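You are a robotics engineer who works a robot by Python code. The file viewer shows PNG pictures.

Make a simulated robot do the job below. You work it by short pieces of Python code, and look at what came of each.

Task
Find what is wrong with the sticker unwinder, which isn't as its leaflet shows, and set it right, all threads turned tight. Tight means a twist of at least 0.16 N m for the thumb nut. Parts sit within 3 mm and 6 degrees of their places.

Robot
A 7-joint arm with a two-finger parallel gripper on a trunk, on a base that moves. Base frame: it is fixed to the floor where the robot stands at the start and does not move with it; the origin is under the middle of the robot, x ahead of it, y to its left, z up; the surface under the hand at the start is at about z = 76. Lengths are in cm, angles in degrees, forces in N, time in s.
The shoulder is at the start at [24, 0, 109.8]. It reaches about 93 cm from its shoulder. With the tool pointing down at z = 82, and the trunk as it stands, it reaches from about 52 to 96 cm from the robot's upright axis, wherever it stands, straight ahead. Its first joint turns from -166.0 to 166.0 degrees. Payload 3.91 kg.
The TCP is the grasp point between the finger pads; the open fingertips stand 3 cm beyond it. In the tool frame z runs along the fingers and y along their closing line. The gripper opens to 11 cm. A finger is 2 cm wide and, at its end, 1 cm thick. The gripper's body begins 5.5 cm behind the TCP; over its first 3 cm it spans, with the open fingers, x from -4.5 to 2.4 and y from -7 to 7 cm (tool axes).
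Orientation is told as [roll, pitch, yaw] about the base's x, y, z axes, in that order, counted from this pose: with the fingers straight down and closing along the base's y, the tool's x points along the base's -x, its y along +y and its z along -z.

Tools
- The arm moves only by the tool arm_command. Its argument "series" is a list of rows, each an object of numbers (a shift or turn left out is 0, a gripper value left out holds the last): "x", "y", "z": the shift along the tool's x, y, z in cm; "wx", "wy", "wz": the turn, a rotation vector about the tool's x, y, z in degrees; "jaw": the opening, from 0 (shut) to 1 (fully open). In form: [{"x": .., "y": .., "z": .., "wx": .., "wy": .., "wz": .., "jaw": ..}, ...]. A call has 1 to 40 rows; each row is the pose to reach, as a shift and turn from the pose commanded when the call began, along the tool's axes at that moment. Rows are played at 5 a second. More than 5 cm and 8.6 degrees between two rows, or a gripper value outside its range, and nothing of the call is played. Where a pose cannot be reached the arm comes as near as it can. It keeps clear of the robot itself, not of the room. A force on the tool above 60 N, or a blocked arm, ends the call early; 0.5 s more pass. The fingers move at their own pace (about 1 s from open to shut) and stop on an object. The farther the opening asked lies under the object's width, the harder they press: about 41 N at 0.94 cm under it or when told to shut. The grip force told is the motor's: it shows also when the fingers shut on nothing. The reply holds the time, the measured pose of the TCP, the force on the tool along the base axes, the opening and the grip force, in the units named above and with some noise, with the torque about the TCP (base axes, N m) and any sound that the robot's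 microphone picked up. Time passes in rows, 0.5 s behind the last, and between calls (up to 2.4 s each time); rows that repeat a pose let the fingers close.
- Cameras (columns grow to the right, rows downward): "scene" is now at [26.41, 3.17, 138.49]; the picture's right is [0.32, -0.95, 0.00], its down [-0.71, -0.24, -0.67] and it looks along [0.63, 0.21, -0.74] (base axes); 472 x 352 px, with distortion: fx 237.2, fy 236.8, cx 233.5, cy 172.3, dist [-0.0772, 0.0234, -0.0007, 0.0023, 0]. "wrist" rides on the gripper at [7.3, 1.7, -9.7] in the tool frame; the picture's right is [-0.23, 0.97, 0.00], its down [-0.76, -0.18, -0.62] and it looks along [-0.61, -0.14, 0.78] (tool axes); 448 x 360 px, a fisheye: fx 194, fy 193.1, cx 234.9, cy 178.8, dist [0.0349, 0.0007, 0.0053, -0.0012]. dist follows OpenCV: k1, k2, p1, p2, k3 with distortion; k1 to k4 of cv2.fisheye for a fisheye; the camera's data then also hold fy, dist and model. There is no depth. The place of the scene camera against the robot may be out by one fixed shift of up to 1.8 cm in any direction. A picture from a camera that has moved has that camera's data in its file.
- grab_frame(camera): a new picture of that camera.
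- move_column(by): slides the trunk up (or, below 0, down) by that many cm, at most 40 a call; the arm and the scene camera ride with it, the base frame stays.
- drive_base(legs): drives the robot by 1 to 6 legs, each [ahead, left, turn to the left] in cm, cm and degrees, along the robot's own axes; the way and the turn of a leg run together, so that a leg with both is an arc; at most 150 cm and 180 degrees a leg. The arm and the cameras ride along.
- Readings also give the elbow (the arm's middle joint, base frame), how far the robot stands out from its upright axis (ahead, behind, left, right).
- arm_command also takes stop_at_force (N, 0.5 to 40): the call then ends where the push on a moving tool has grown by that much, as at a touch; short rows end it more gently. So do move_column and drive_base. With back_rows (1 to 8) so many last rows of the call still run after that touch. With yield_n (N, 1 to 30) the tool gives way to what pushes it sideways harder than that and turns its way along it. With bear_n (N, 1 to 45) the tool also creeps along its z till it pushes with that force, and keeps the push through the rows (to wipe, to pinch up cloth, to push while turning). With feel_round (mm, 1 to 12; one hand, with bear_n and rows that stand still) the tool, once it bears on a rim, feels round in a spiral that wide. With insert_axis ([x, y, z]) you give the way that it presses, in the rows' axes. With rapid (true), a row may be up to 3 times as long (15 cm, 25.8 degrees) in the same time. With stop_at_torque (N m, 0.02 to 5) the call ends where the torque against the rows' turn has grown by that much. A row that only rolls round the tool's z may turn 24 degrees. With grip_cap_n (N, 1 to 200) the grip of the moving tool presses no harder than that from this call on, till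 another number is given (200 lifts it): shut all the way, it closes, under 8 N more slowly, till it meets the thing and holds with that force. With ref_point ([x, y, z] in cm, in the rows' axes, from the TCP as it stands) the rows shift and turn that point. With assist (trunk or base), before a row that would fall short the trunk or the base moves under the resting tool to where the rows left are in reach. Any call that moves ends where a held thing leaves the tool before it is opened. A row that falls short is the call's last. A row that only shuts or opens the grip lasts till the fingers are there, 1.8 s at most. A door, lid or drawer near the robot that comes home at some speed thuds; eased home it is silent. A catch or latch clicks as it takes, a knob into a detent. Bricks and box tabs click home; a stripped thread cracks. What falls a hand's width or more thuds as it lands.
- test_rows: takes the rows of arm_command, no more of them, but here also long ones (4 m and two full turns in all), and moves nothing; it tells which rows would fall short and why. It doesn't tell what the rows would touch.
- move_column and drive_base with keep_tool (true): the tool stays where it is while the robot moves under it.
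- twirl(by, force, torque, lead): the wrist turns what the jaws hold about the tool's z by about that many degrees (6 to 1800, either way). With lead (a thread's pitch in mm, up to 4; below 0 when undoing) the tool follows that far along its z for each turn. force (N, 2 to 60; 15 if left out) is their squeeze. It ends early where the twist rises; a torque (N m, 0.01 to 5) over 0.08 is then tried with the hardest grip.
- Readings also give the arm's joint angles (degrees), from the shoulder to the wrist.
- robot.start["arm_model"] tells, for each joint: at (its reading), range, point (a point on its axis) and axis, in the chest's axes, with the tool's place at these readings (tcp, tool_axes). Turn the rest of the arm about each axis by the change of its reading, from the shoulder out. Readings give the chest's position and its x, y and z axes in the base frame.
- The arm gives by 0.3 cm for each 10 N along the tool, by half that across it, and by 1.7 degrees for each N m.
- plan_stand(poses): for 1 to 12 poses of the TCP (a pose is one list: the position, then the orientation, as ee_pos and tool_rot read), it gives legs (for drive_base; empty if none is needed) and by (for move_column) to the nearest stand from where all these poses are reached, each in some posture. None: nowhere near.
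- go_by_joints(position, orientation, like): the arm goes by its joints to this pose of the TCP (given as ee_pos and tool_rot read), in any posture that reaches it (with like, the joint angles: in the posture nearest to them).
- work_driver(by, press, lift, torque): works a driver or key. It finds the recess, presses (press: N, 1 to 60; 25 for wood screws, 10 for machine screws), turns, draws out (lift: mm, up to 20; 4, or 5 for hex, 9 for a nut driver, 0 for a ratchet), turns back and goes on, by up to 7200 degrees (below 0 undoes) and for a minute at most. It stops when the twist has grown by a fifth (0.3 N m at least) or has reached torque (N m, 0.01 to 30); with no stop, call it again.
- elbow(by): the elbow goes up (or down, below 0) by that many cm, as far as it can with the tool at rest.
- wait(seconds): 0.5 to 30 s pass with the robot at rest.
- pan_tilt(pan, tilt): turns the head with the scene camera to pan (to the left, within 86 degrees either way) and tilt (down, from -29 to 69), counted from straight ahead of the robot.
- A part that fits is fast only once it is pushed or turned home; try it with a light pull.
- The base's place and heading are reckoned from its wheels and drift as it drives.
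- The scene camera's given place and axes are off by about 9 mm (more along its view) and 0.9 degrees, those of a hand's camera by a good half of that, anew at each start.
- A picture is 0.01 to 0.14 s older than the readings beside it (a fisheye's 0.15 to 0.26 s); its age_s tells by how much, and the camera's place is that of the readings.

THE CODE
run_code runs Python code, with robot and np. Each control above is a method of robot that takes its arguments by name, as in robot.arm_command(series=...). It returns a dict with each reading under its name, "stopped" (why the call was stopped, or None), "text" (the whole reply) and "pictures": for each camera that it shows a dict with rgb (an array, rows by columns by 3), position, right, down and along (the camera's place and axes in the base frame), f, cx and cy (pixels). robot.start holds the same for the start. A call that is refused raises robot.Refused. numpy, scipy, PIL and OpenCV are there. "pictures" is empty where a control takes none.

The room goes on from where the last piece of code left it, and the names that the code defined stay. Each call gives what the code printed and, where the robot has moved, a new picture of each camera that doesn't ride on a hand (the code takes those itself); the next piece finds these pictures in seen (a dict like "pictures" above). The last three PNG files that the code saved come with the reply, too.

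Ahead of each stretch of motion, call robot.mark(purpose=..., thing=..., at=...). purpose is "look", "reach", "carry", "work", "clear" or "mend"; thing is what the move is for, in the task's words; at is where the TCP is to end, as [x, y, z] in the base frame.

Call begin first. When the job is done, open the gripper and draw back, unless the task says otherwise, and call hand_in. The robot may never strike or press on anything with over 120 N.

Request:
begin()

```text
The code runs in /workdir/runs/start0.
clock: 0.0
ee_pos: [62.39, -16.14, 114.43]
tool_rot: [-0.1, 0.0, 0.0]
contact_force: [-0.2, 0.0, -0.2]
torque: [-0.04, 0.01, 0.01]
gripper_width: 11.0
grip_force: 0.0
joint angles: [-32.2, 103.2, 60.8, 106.7, 67.3, 112.9, 97.4]
elbow: [55.26, 15.86, 119.52]
trunk travel left (down, up): [-61.3, 6.9]
robot x, y, heading: [-0.12, -0.29, -0.1]
stands out: [66.9, 34.0, 34.0, 34.0]
chest position: [14.03, -0.02, 109.83]
chest axes: [[1.0, 0.0, 0.0], [0.0, 1.0, 0.0], [0.0, 0.0, 1.0]]
head pan, tilt: [18.6, 48.1]
at 0 s; pictures: scene
```

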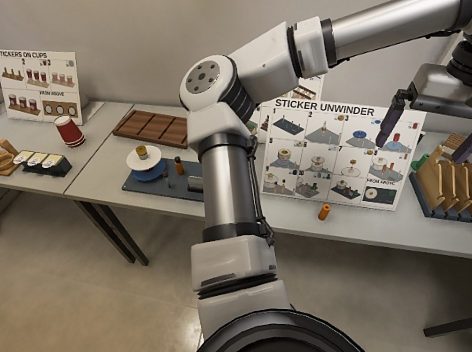

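```python
from PIL import Image
import cv2, json
def save(p,name,s=3):
    im=Image.fromarray(p['rgb']); im=im.resize((im.width*s,im.height*s),Image.LANCZOS); im.save(name)
print(robot.start.keys())
print(robot.start['arm_model'])
r=robot.grab_frame(camera='scene'); print(r.keys()); ps=r['pictures']['scene']; print({k:v for k,v in ps.items() if k!='rgb'})
save(ps,'s.png')
r=robot.grab_frame(camera='wrist'); pw=r['pictures']['wrist']; print({k:v for k,v in pw.items() if k!='rgb'})
save(pw,'w.png')
```

```text
dict_keys(['stopped', 'text', 'clock', 'ee_pos', 'tool_rot', 'contact_force', 'torque', 'gripper_width', 'grip_force', 'joint angles', 'elbow', 'trunk travel left (down, up)', 'robot x, y, heading', 'stands out', 'chest position', 'chest axes', 'head pan, tilt', 'pictures', 'arm_model'])
{'at': [-32.15, 103.2, 60.82, 106.66, 67.34, 112.89, 97.42], 'range': [[-164.0, 164.0], [-66.0, 124.0], [-147.0, 147.0], [2.0, 147.0], [-164.0, 164.0], [-115.0, 115.0], [-172.0, 172.0]], 'point': [[10.0, 0.0, 10.0], [10.0, 0.0, 0.0], [18.9, 5.6, 2.47], [40.98, 15.83, 9.89], [45.51, 6.26, 15.63], [48.41, -16.11, 25.16], [48.41, -16.11, 18.16]], 'axis': [[0.0, 0.0, -1.0], [0.5321, -0.8467, 0.0], [0.8243, 0.5181, 0.2283], [0.4282, -0.3068, -0.85], [0.1185, -0.9134, 0.3894], [0.9917, 0.1286, 0.0], [0.0, -0.0004, -1.0]], 'slides': [False, False, False, False, False, False, False], 'tcp': [48.41, -16.11, 4.66], 'tool_axes': [[-1.0, 0.0005, 0.0], [0.0005, 1.0, -0.0004], [0.0, -0.0004, -1.0]]}
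dict_keys(['stopped', 'text', 'taken', 'pictures'])
{'position': array([ 26.41,   3.17, 138.49]), 'right': array([ 0.3191, -0.9477,  0.    ]), 'down': array([-0.7051, -0.2374, -0.6682]), 'along': array([ 0.6333,  0.2132, -0.744 ]), 'f': 237.2, 'cx': 233.5, 'cy': 172.3, 'fy': 236.8, 'dist': array([-0.0772,  0.0234, -0.0007,  0.0023,  0.    ]), 'model': 'radial', 'age_s': 0.101}
{'position': array([ 55.2 , -14.46, 124.12]), 'right': array([ 0.2289,  0.9734, -0.0011]), 'down': array([ 0.7616, -0.1784,  0.623 ]), 'along': array([ 0.6061, -0.1435, -0.7823]), 'f': 194.0, 'cx': 234.9, 'cy': 178.8, 'fy': 193.1, 'dist': array([ 0.0349,  0.0007,  0.0053, -0.0012]), 'model': 'fisheye', 'age_s': 0.208}
at 0 s; pictures: s.png, w.png
```

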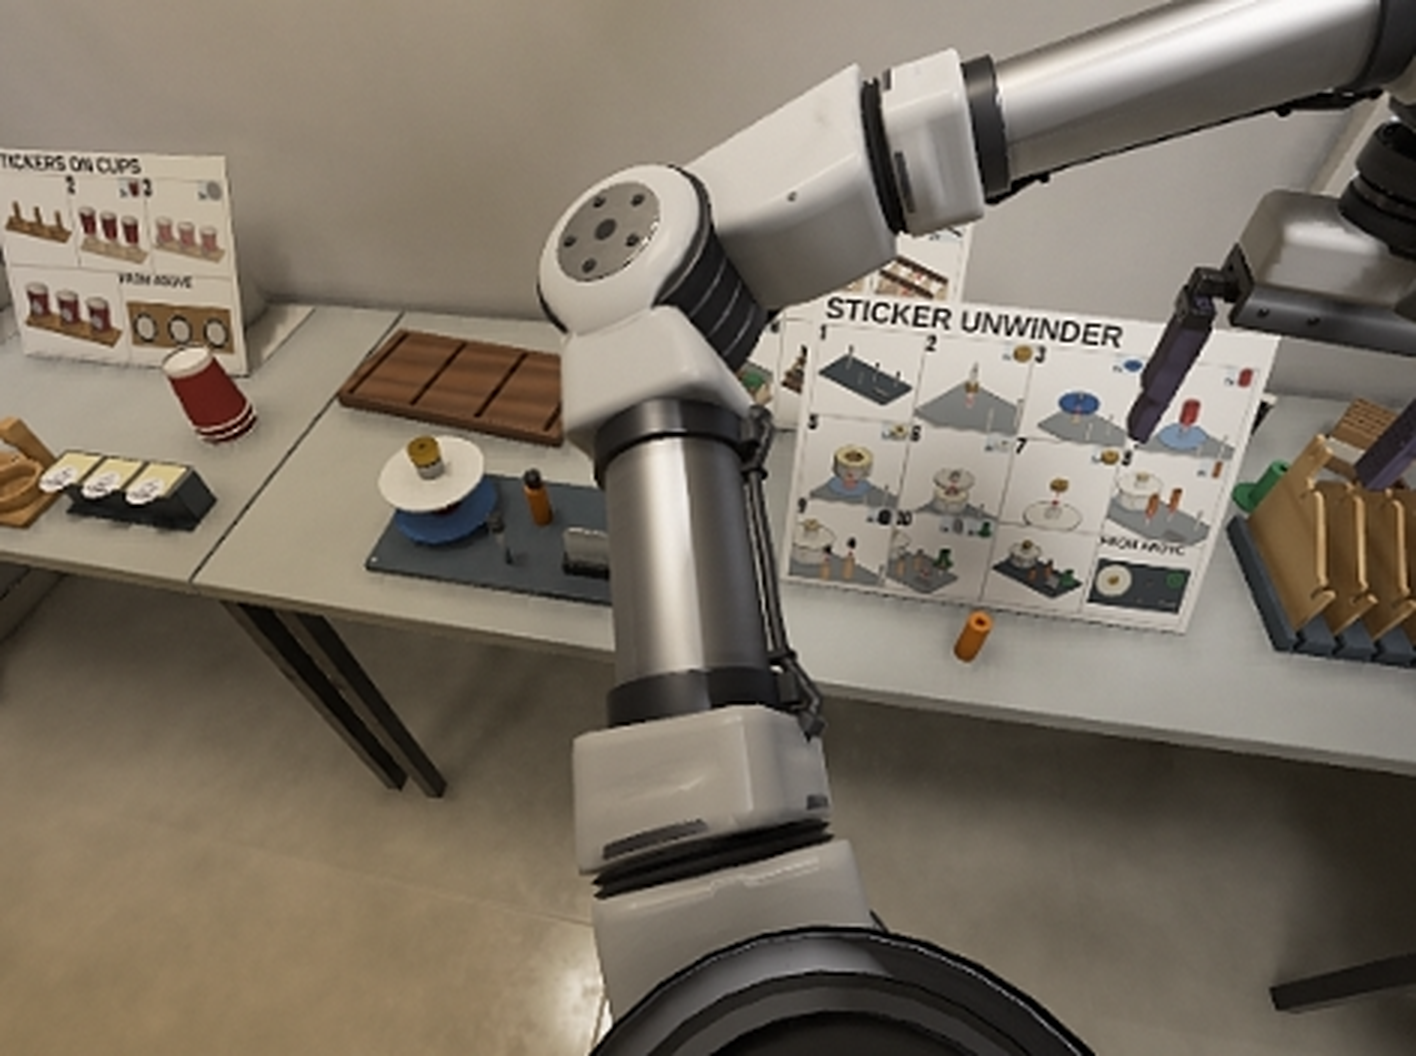

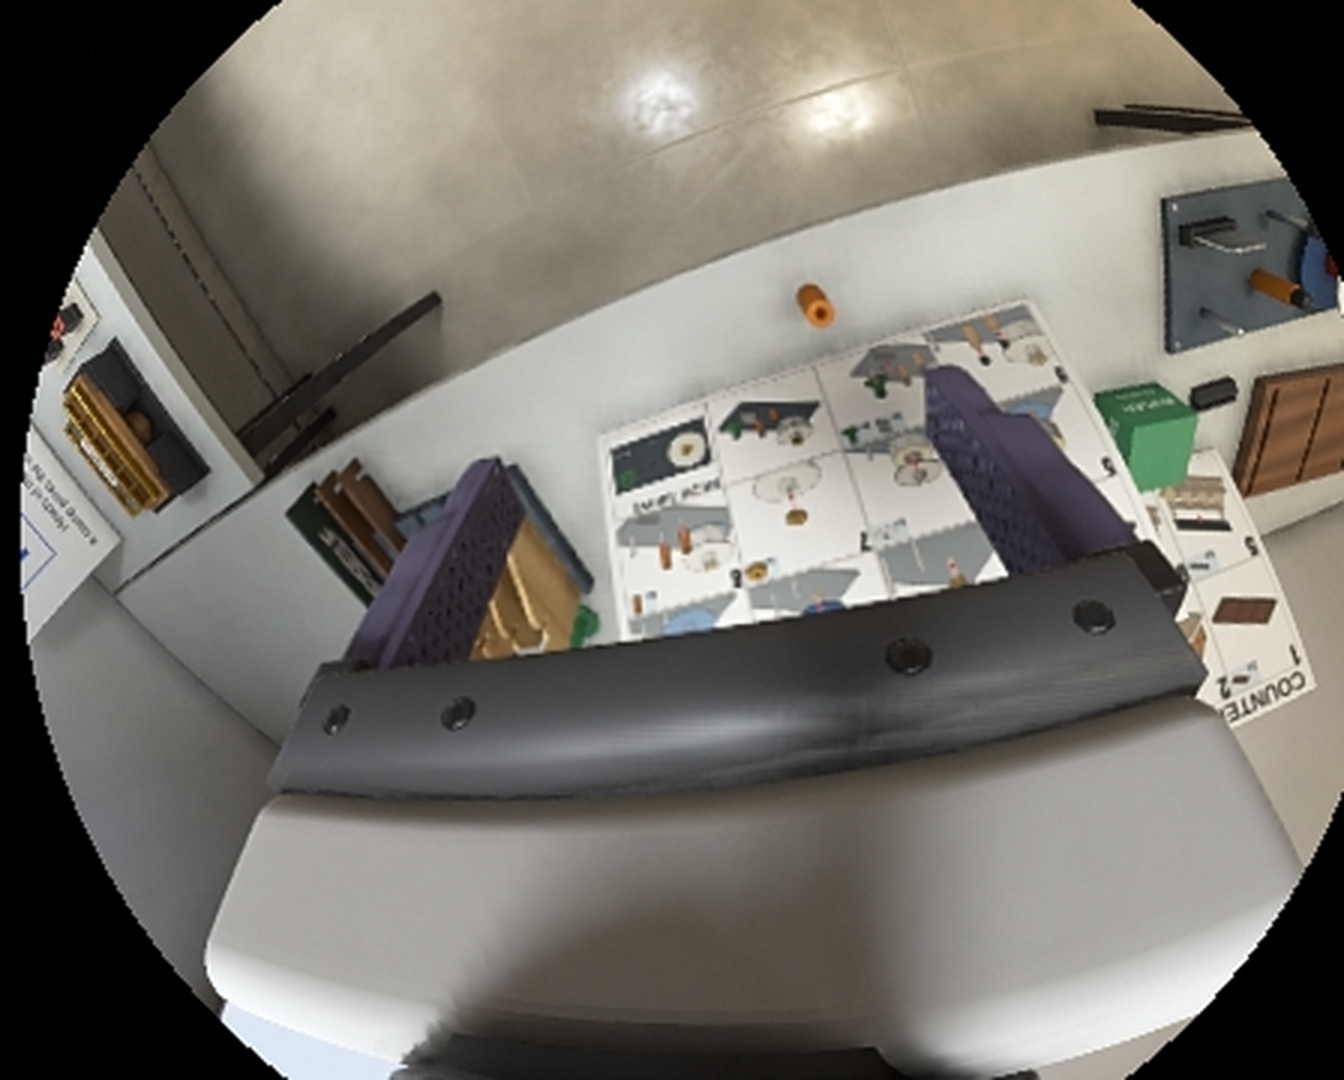

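```python
def avg(cam,n=8):
    L=[robot.grab_frame(camera=cam)['pictures'][cam] for _ in range(n)]
    p=dict(L[-1]); p['rgb']=np.clip(np.mean([l['rgb'].astype(float) for l in L],0),0,255).astype(np.uint8); return p
def crop(p,box,name,s=8,rot=0):
    im=Image.fromarray(p['rgb']).crop(box); im=im.resize((im.width*s,im.height*s),Image.BICUBIC)
    if rot: im=im.rotate(rot,expand=True)
    im.save(name)
S0=avg('scene');W0=avg('wrist')
crop(S0,(250,90,435,225),'a.png',8)
crop(S0,(110,130,220,210),'b.png',12)
crop(W0,(190,40,448,220),'c.png',6,180)
```

```text
at 0 s; pictures: a.png, b.png, c.png
```

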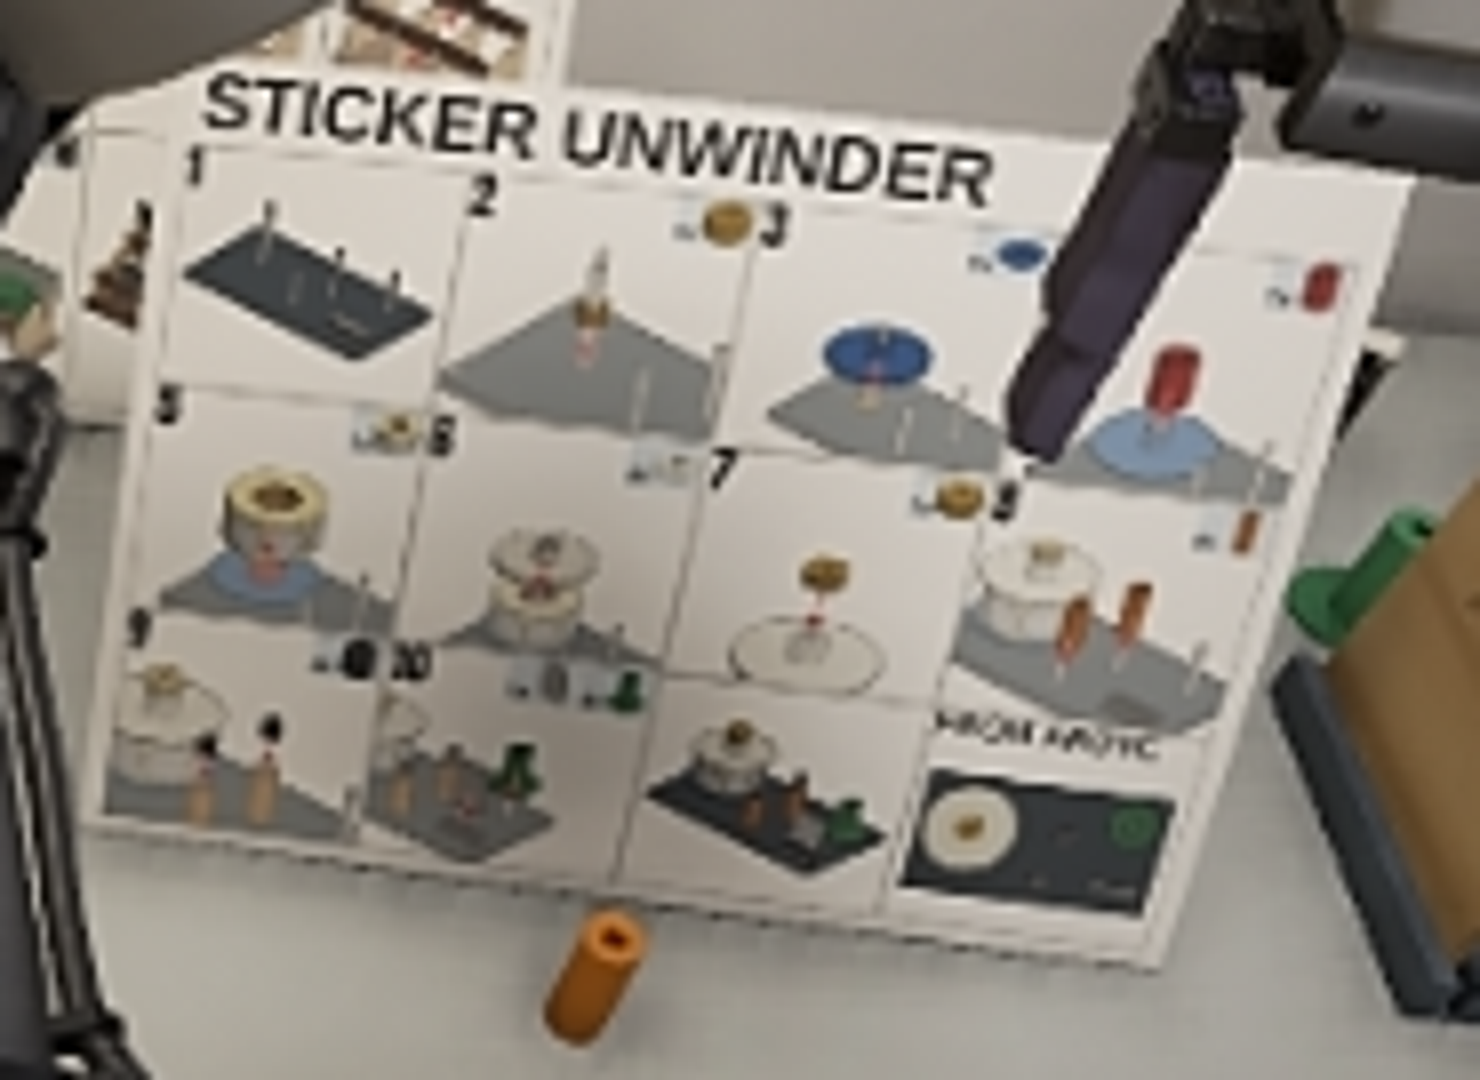

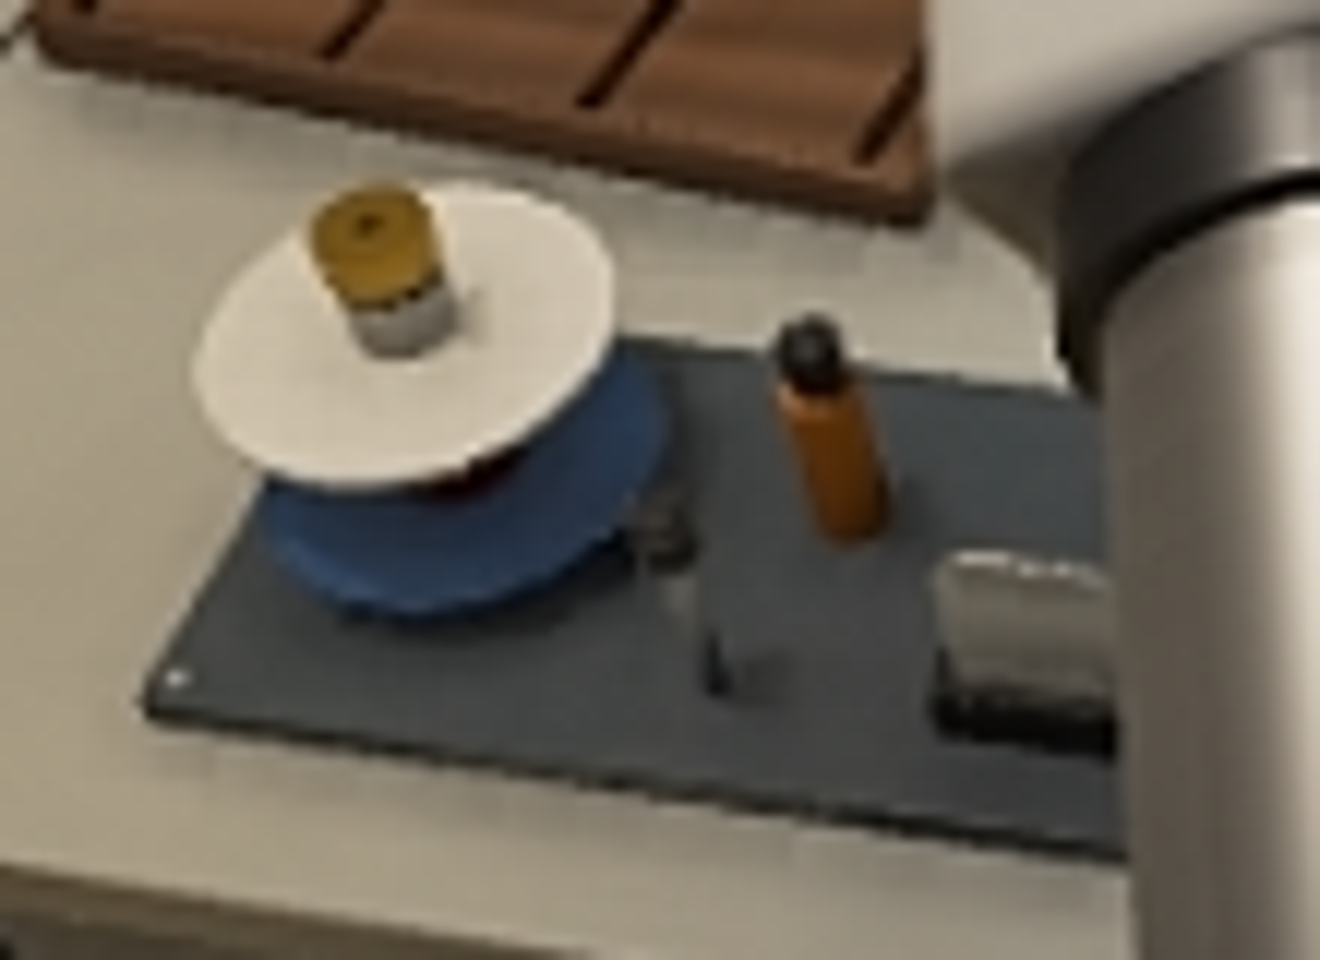

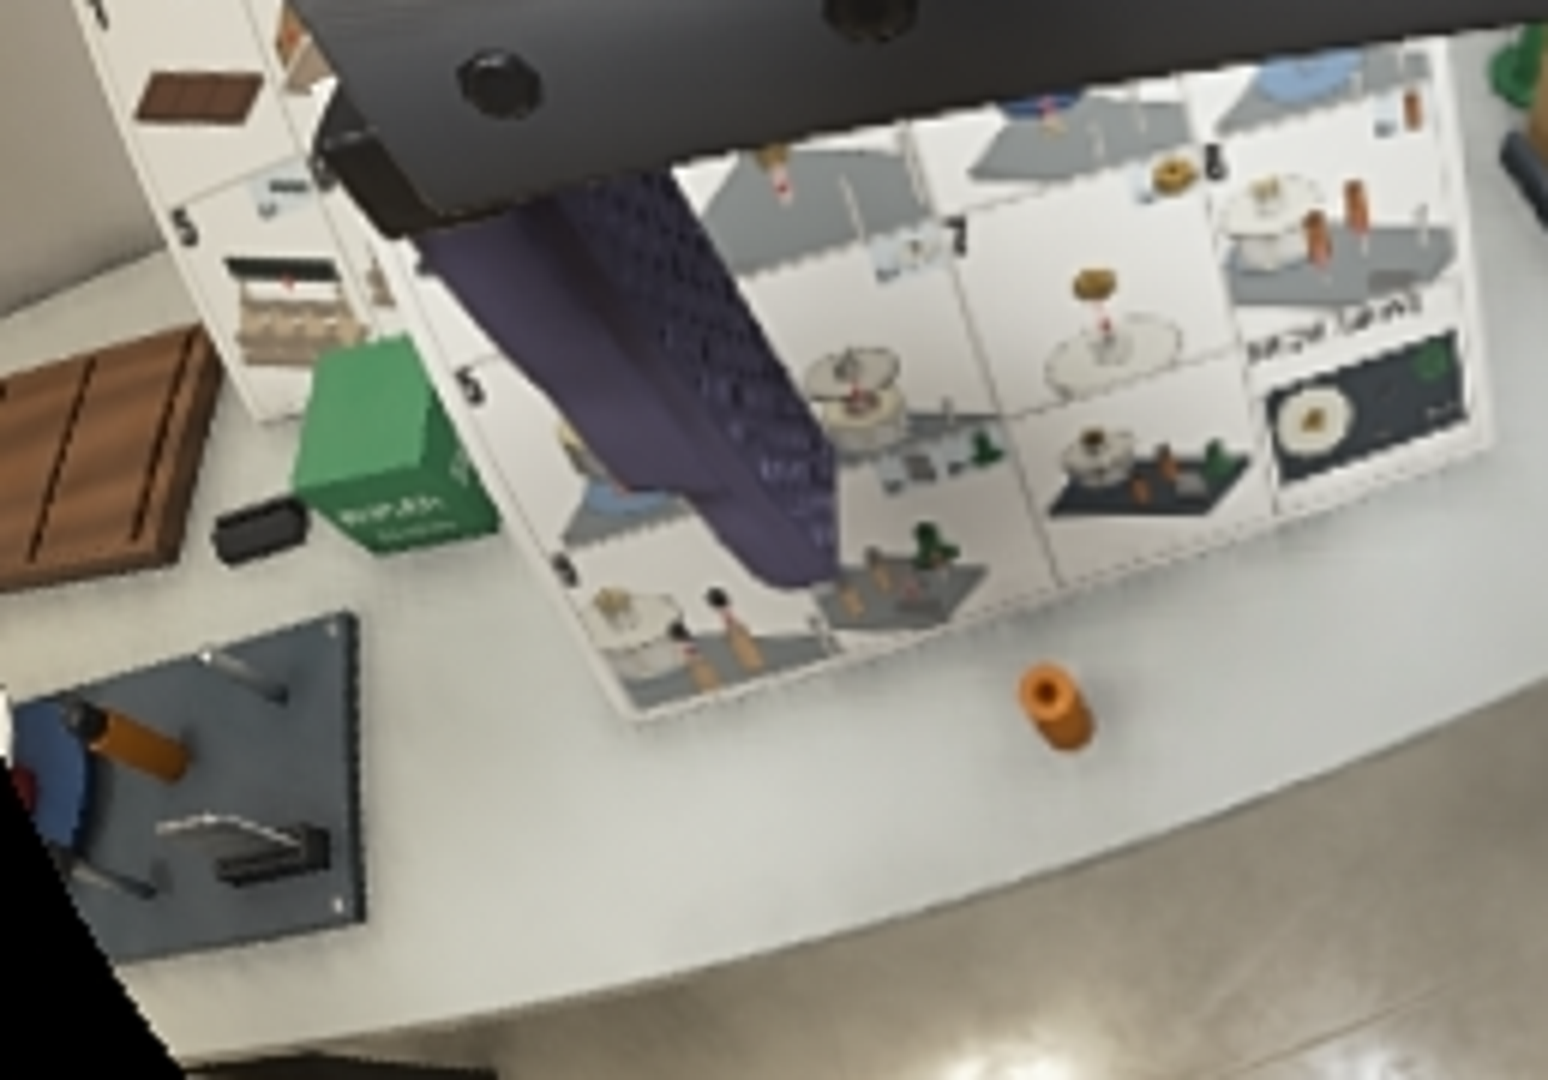

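```python
def ray(p,u,v):
    K=np.array([[p['f'],0,p['cx']],[0,p['fy'],p['cy']],[0,0,1.]])
    pt=np.array([[[u,v]]],float)
    if p['model']=='fisheye': n=cv2.fisheye.undistortPoints(pt,K,np.array(p['dist'],float))[0,0]
    else: n=cv2.undistortPointsIter(pt,K,np.array(p['dist'],float),None,None,(3,100,1e-9))[0,0]
    d=n[0]*np.array(p['right'])+n[1]*np.array(p['down'])+np.array(p['along']); return d/np.linalg.norm(d)
def hit(p,u,v,z):
    d=ray(p,u,v); o=np.array(p['position']); return o+d*(z-o[2])/d[2]
def proj(p,X):
    X=np.atleast_2d(np.array(X,float))-p['position']
    C=np.stack([X@p['right'],X@p['down'],X@p['along']],1)
    K=np.array([[p['f'],0,p['cx']],[0,p['fy'],p['cy']],[0,0,1.]])
    if p['model']=='fisheye':
        r=np.hypot(C[:,0],C[:,1]); th=np.arctan2(r,C[:,2]); k=p['dist']
        td=th*(1+k[0]*th**2+k[1]*th**4+k[2]*th**6+k[3]*th**8); s=td/np.maximum(r,1e-9)
        return np.stack([p['cx']+p['f']*C[:,0]*s,p['cy']+p['fy']*C[:,1]*s],1)
    return cv2.projectPoints(C,np.zeros(3),np.zeros(3),K,np.array(p['dist'],float))[0][:,0]
def tri(obs):
    A=np.zeros((3,3));b=np.zeros(3)
    for p,u,v in obs:
        d=ray(p,u,v);M=np.eye(3)-np.outer(d,d);A+=M;b+=M@p['position']
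    X=np.linalg.solve(A,b)
    return X,[np.round(proj(p,X)[0]-[u,v],2) for p,u,v in obs]
print('roller top',tri([(S0,250+618/8-.5,90+937/8-.5),(W0,448-1046/6-.5,220-690/6-.5)]))
print('roller bottom',hit(S0,250+572/8-.5,90+1020/8-.5,76))
for n,(u,v) in dict(nut=(141,149),pin=(169.5,187),c1=(122,189),green=(418,166),leafL=(260,193),leafR=(394,210)).items(): print(n,hit(S0,u,v,76))
robot.mark(purpose='look',thing='loose parts of the sticker unwinder',at=[62.4,-16.1,114.4])
r=robot.pan_tilt(pan=-25,tilt=42); print(r['text'])
S1=avg('scene'); save(S1,'s.png')
```

```text
roller top (array([68.19559701, -9.43986146, 84.90004986]), [array([-0.  , -0.01]), array([-0.02, -0.03])])
roller bottom [ 70.67988864 -10.12052401  76.        ]
nut [79.66144784 59.62712645 76.        ]
pin [66.36131696 39.43797773 76.        ]
c1 [60.28149587 54.50968228 76.        ]
green [104.71468898 -43.66280648  76.        ]
leafL [73.69740002  9.90302842 76.        ]
leafR [ 80.52852547 -32.40136974  76.        ]
clock: 1.5
ee_pos: [62.39, -16.14, 114.43]
tool_rot: [-0.1, 0.0, 0.0]
contact_force: [-0.2, -0.4, 0.6]
torque: [-0.02, -0.02, -0.01]
gripper_width: 11.0
grip_force: 0.0
joint angles: [-32.2, 103.2, 60.8, 106.7, 67.3, 112.9, 97.4]
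elbow: [55.26, 15.86, 119.52]
trunk travel left (down, up): [-61.3, 6.9]
robot x, y, heading: [-0.12, -0.29, -0.1]
stands out: [66.9, 34.0, 34.0, 34.0]
chest position: [14.03, -0.02, 109.83]
chest axes: [[1.0, 0.0, 0.0], [0.0, 1.0, 0.0], [0.0, 0.0, 1.0]]
head pan, tilt: [-25.0, 42.0]
at 2 s; pictures: scene, s.png
```

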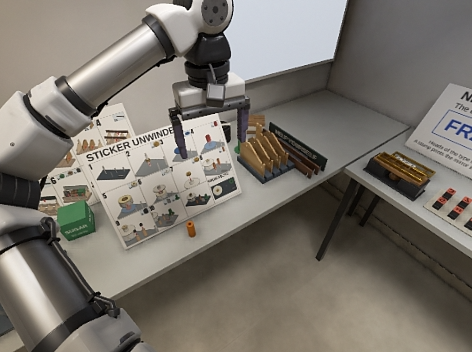

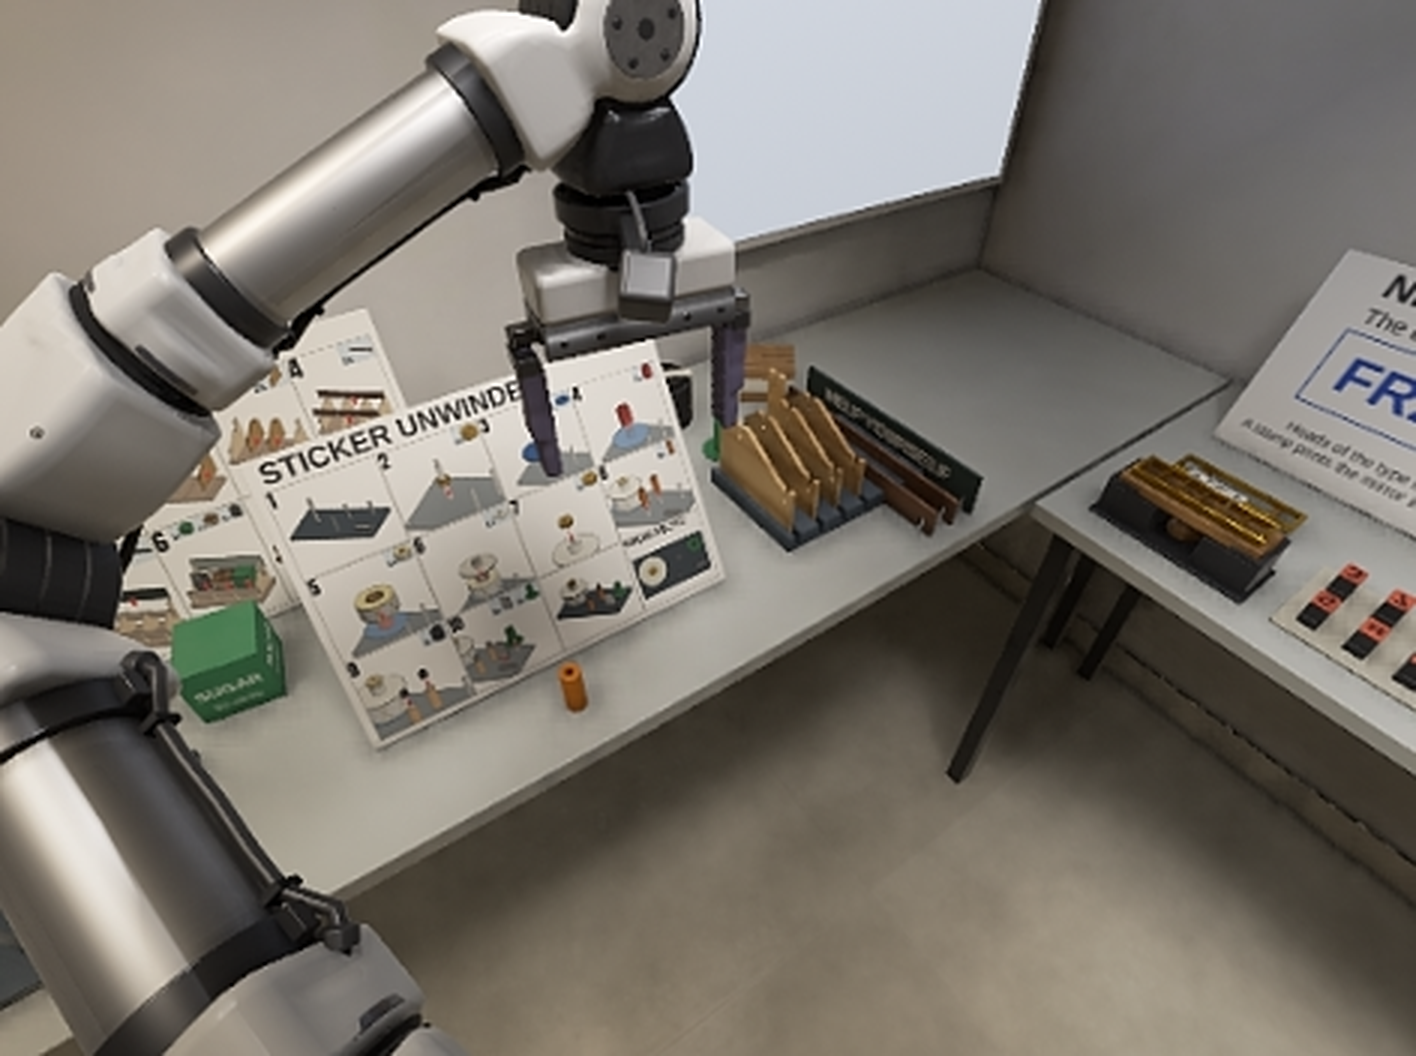

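```python
crop(S1,(190,95,340,195),'a.png',10)
crop(S1,(40,100,250,255),'b.png',7)
crop(S0,(395,110,472,230),'c.png',9)
print({k:v for k,v in S1.items() if k!='rgb'})
```

```text
{'position': array([ 26.65,  -4.51, 139.57]), 'right': array([-0.4231, -0.9061,  0.    ]), 'down': array([-0.6067,  0.2833, -0.7427]), 'along': array([ 0.673 , -0.3143, -0.6696]), 'f': 237.2, 'cx': 233.5, 'cy': 172.3, 'fy': 236.8, 'dist': array([-0.0772,  0.0234, -0.0007,  0.0023,  0.    ]), 'model': 'radial', 'age_s': 0.109}
at 2 s; pictures: a.png, b.png, c.png
```

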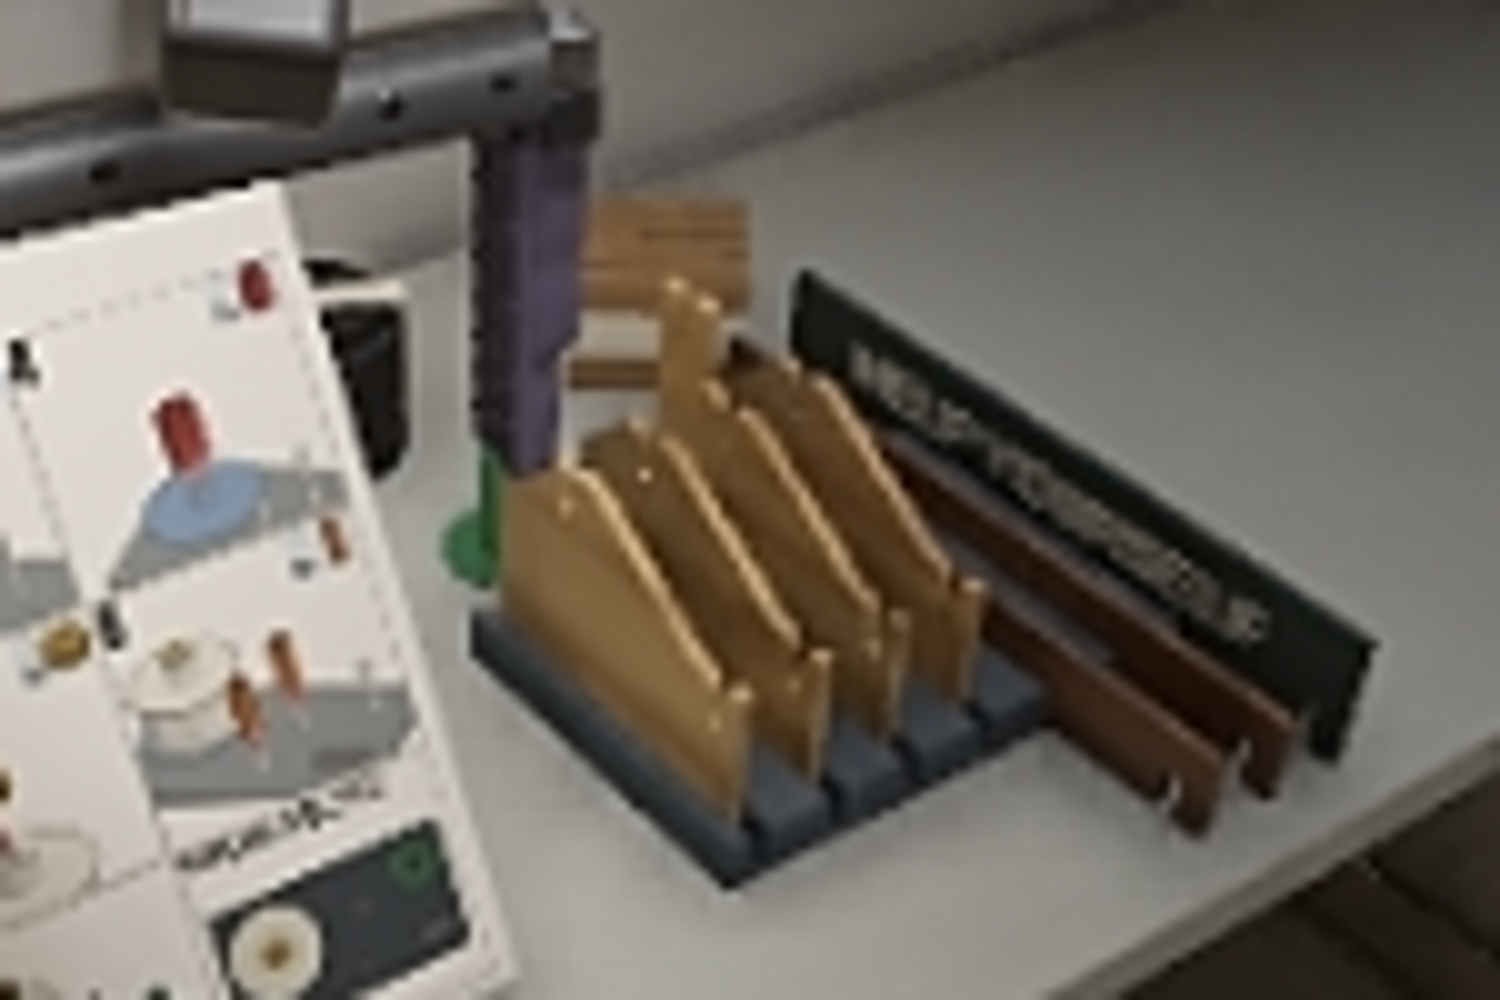

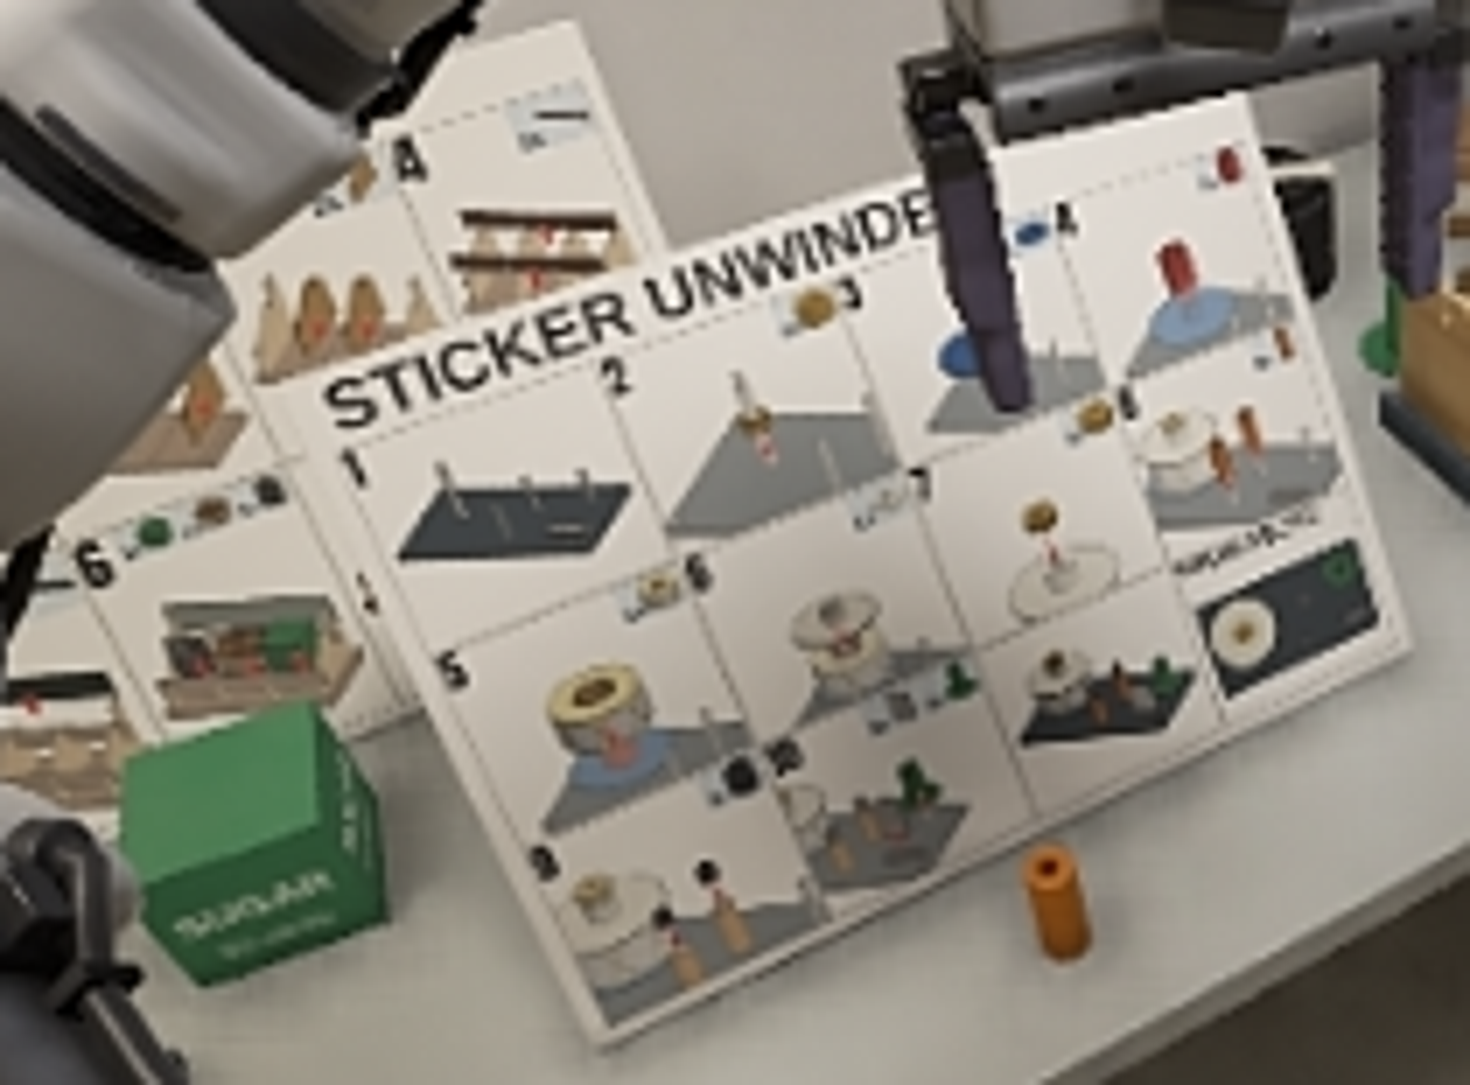

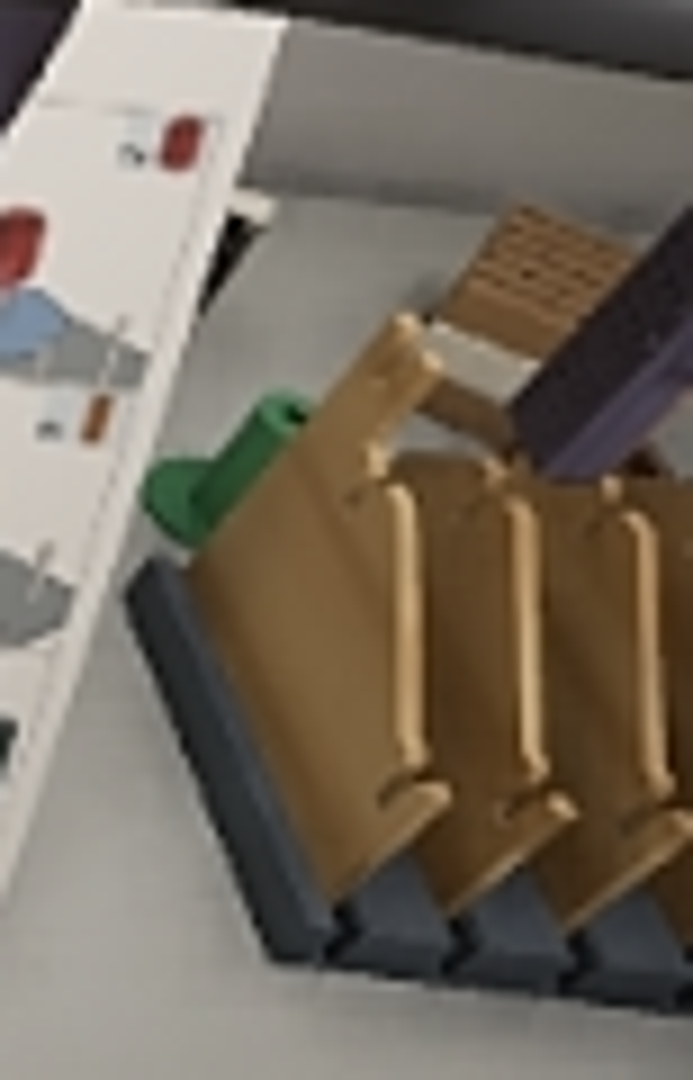

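```python
robot.mark(purpose='look',thing='sticker roll',at=[62.4,-16.1,114.4])
r=robot.pan_tilt(pan=55,tilt=42)
S2=avg('scene'); save(S2,'s.png')
crop(S2,(230,110,400,240),'a.png',8)
print({k:v for k,v in S2.items() if k!='rgb'})
```

```text
{'position': array([ 23.11,   8.72, 139.57]), 'right': array([ 0.8193, -0.5733,  0.    ]), 'down': array([-0.3838, -0.5485, -0.7428]), 'along': array([ 0.4259,  0.6086, -0.6695]), 'f': 237.2, 'cx': 233.5, 'cy': 172.3, 'fy': 236.8, 'dist': array([-0.0772,  0.0234, -0.0007,  0.0023,  0.    ]), 'model': 'radial', 'age_s': 0.104}
at 3 s; pictures: scene, s.png, a.png
```

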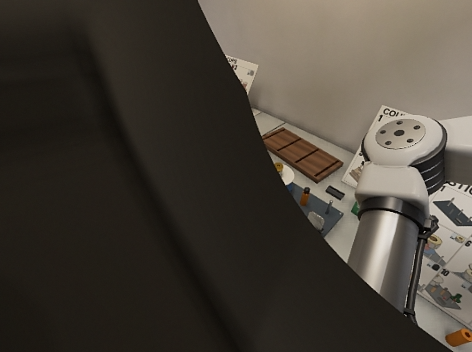

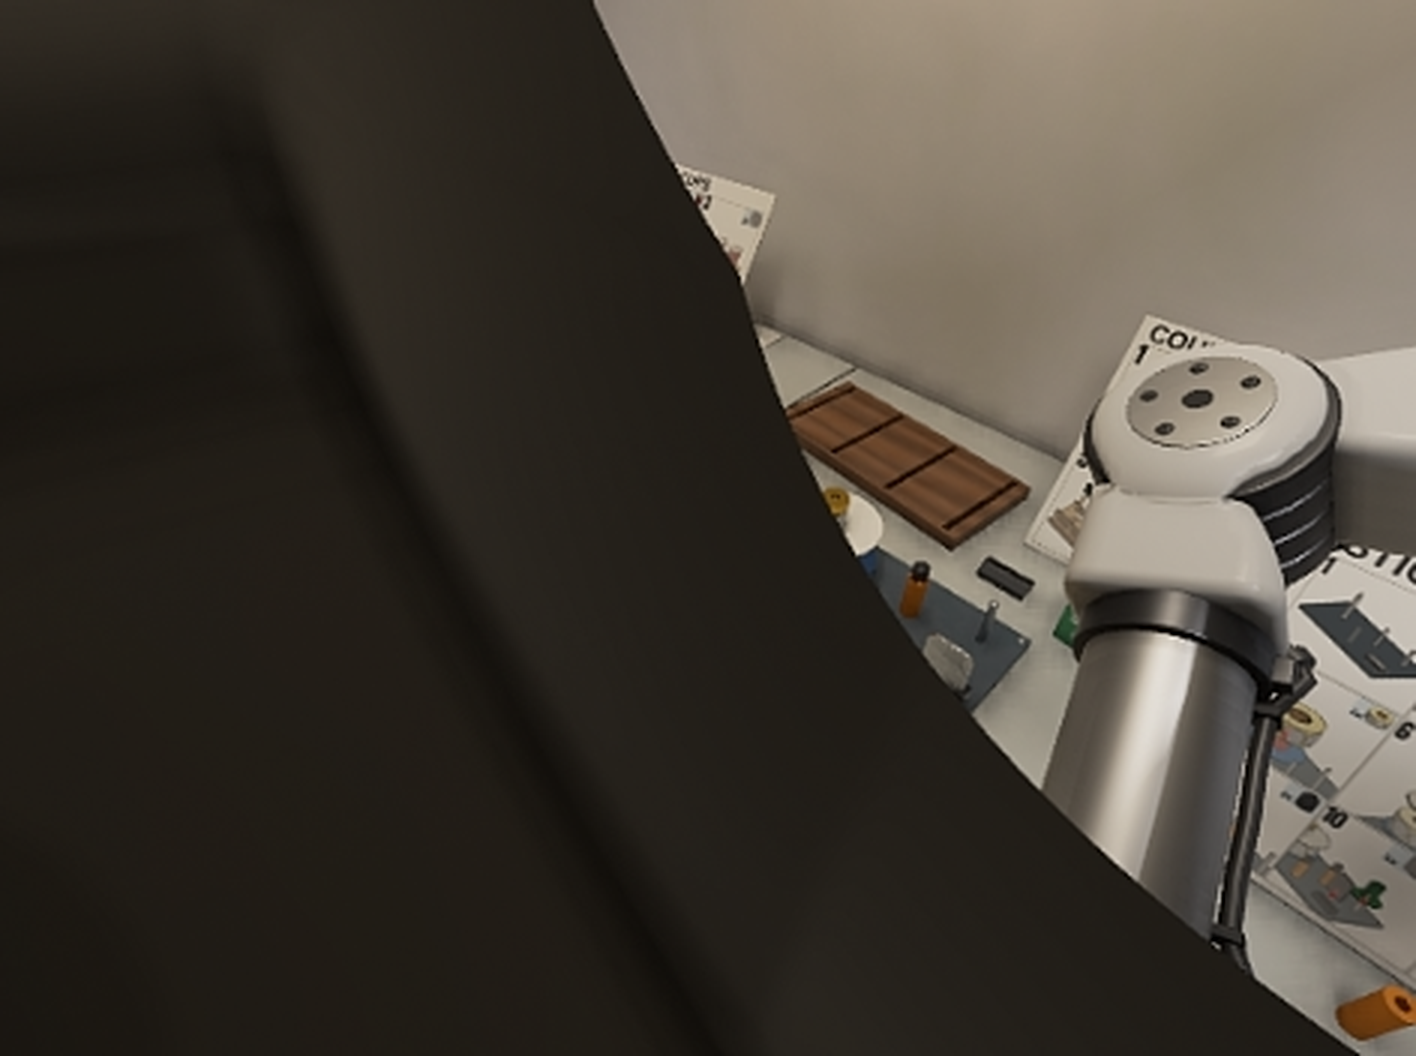

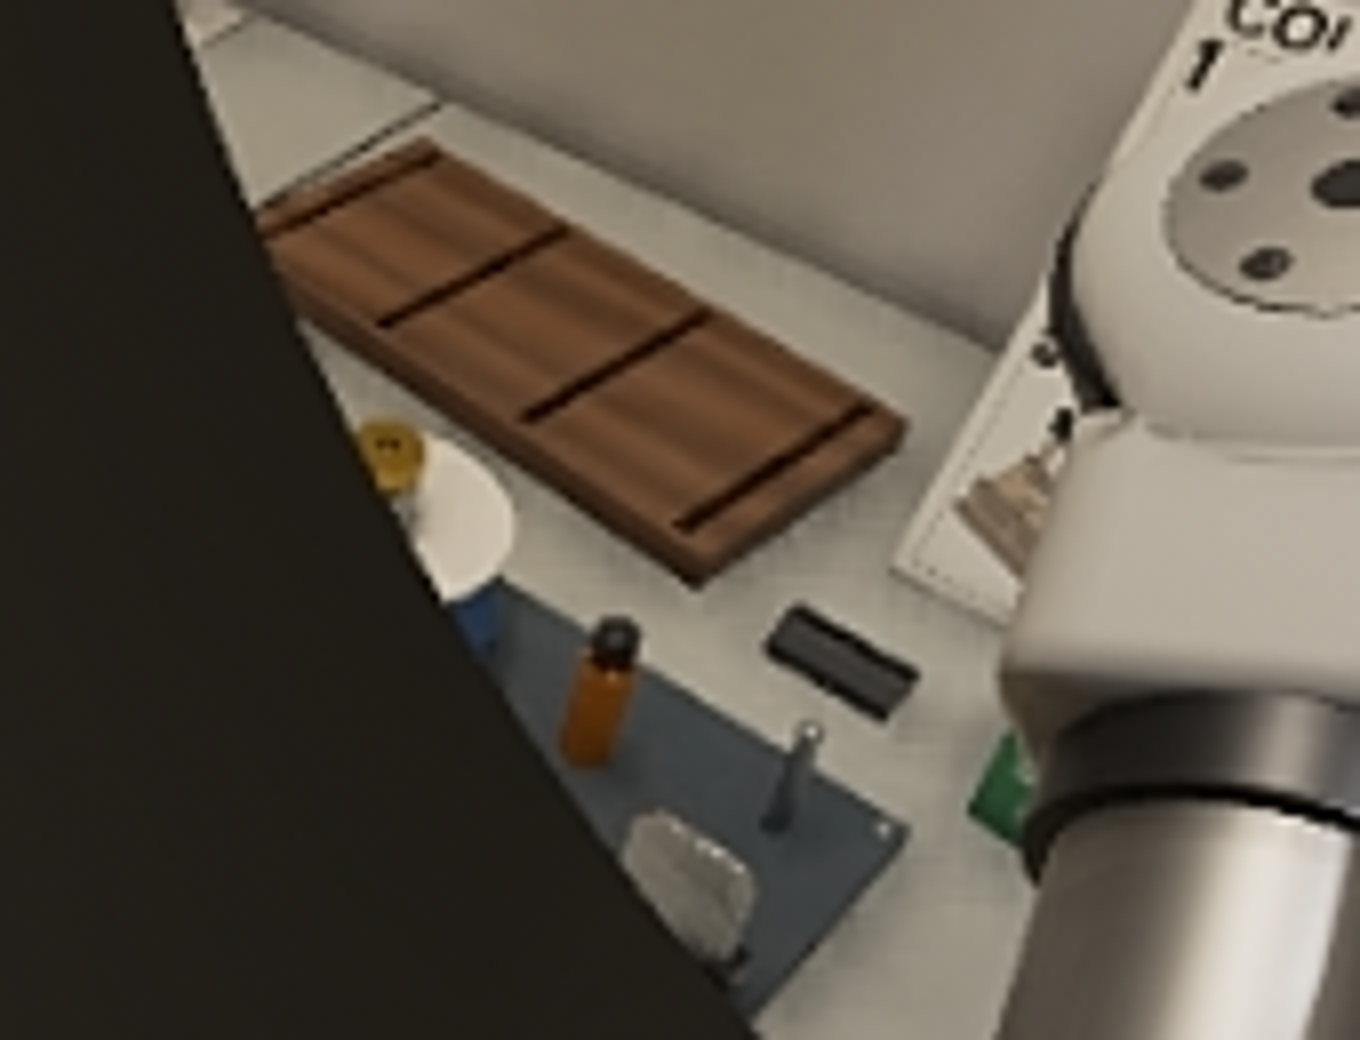

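```python
from PIL import ImageDraw
def ortho(p,z,x0,x1,y0,y1,s,name=None,grid=10):
    xs=np.arange(x1,x0,-1/s); ys=np.arange(y1,y0,-1/s)
    X,Y=np.meshgrid(xs,ys,indexing='ij')
    P=np.stack([X.ravel(),Y.ravel(),np.full(X.size,z)],1)
    uv=proj(p,P).astype(np.float32)
    C=(P-p['position']); c=(C@p['along'])/np.linalg.norm(C,axis=1)
    uv[c<(0.2 if p['model']=='fisheye' else 0.55)]=-10
    im=cv2.remap(p['rgb'],uv[:,0].reshape(X.shape),uv[:,1].reshape(X.shape),cv2.INTER_CUBIC)
    im=Image.fromarray(im); d=ImageDraw.Draw(im)
    if grid:
        for x in np.arange(np.ceil(x0/grid)*grid,x1,grid):
            d.line([(0,(x1-x)*s),(im.width,(x1-x)*s)],fill=(0,255,255),width=1); d.text((2,(x1-x)*s),f'{x:g}',fill=(255,0,0))
        for y in np.arange(np.ceil(y0/grid)*grid,y1,grid):
            d.line([((y1-y)*s,0),((y1-y)*s,im.height)],fill=(0,255,255),width=1); d.text(((y1-y)*s+2,2),f'{y:g}',fill=(255,0,0))
    if name: im.save(name)
    return im
ortho(S0,76,40,135,-70,110,8,'a.png'); ortho(S1,76,40,135,-110,50,8,'b.png'); ortho(W0,76,40,135,-90,70,8,'c.png')
print('leaf BL',tri([(S0,250+88/8-.5,90+820/8-.5),(S1,40+603/7-.5,100+1047/7-.5),(W0,448-632/6-.5,220-720/6-.5)]))
print('leaf BR',tri([(S0,250+1160/8-.5,90+968/8-.5),(S1,40+1415/7-.5,100+652/7-.5),(W0,448-1490/6-.5,220-445/6-.5)]))
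print('leaf TR',tri([(S0,250+1415/8-.5,90+178/8-.5),(S1,40+1245/7-.5,100+92/7-.5)]))
print('spool pin base',tri([(S2,230+773/8-.5,110+826/8-.5),(W0,448-283/6-.5,220-697/6-.5)]))
print('spool pin top',tri([(S2,230+810/8-.5,110+731/8-.5),(W0,448-208/6-.5,220-657/6-.5)]))
print('cap',tri([(S2,230+617/8-.5,110+633/8-.5),(W0,448-80/6-.5,220-716/6-.5),(S0,110+808/12-.5,130+343/12-.5)]))
```

```text
leaf BL (array([71.40090999,  9.29072425, 78.94489745]), [array([0.37, 1.4 ]), array([-1.43, -1.1 ]), array([-0.3, -0.1])])
leaf BR (array([ 75.72190485, -29.53421814,  80.91853004]), [array([-0.55,  0.94]), array([-2.48, -0.57]), array([-3.22, -0.11])])
leaf TR (array([ 91.22823176, -28.54159597, 104.05784605]), [array([0.05, 2.97]), array([-1.31, -2.1 ])])
spool pin base (array([74.56112253, 30.28077723, 78.76052796]), [array([-0.35,  1.51]), array([1.09, 1.29])])
spool pin top (array([74.58521043, 30.40077912, 84.26391353]), [array([-0.52,  1.99]), array([1.43, 1.8 ])])
cap (array([71.58337144, 37.69760844, 85.31649818]), [array([-0.08,  1.96]), array([1.32, 1.78]), array([-0.46,  0.12])])
at 3 s; pictures: a.png, b.png, c.png
```

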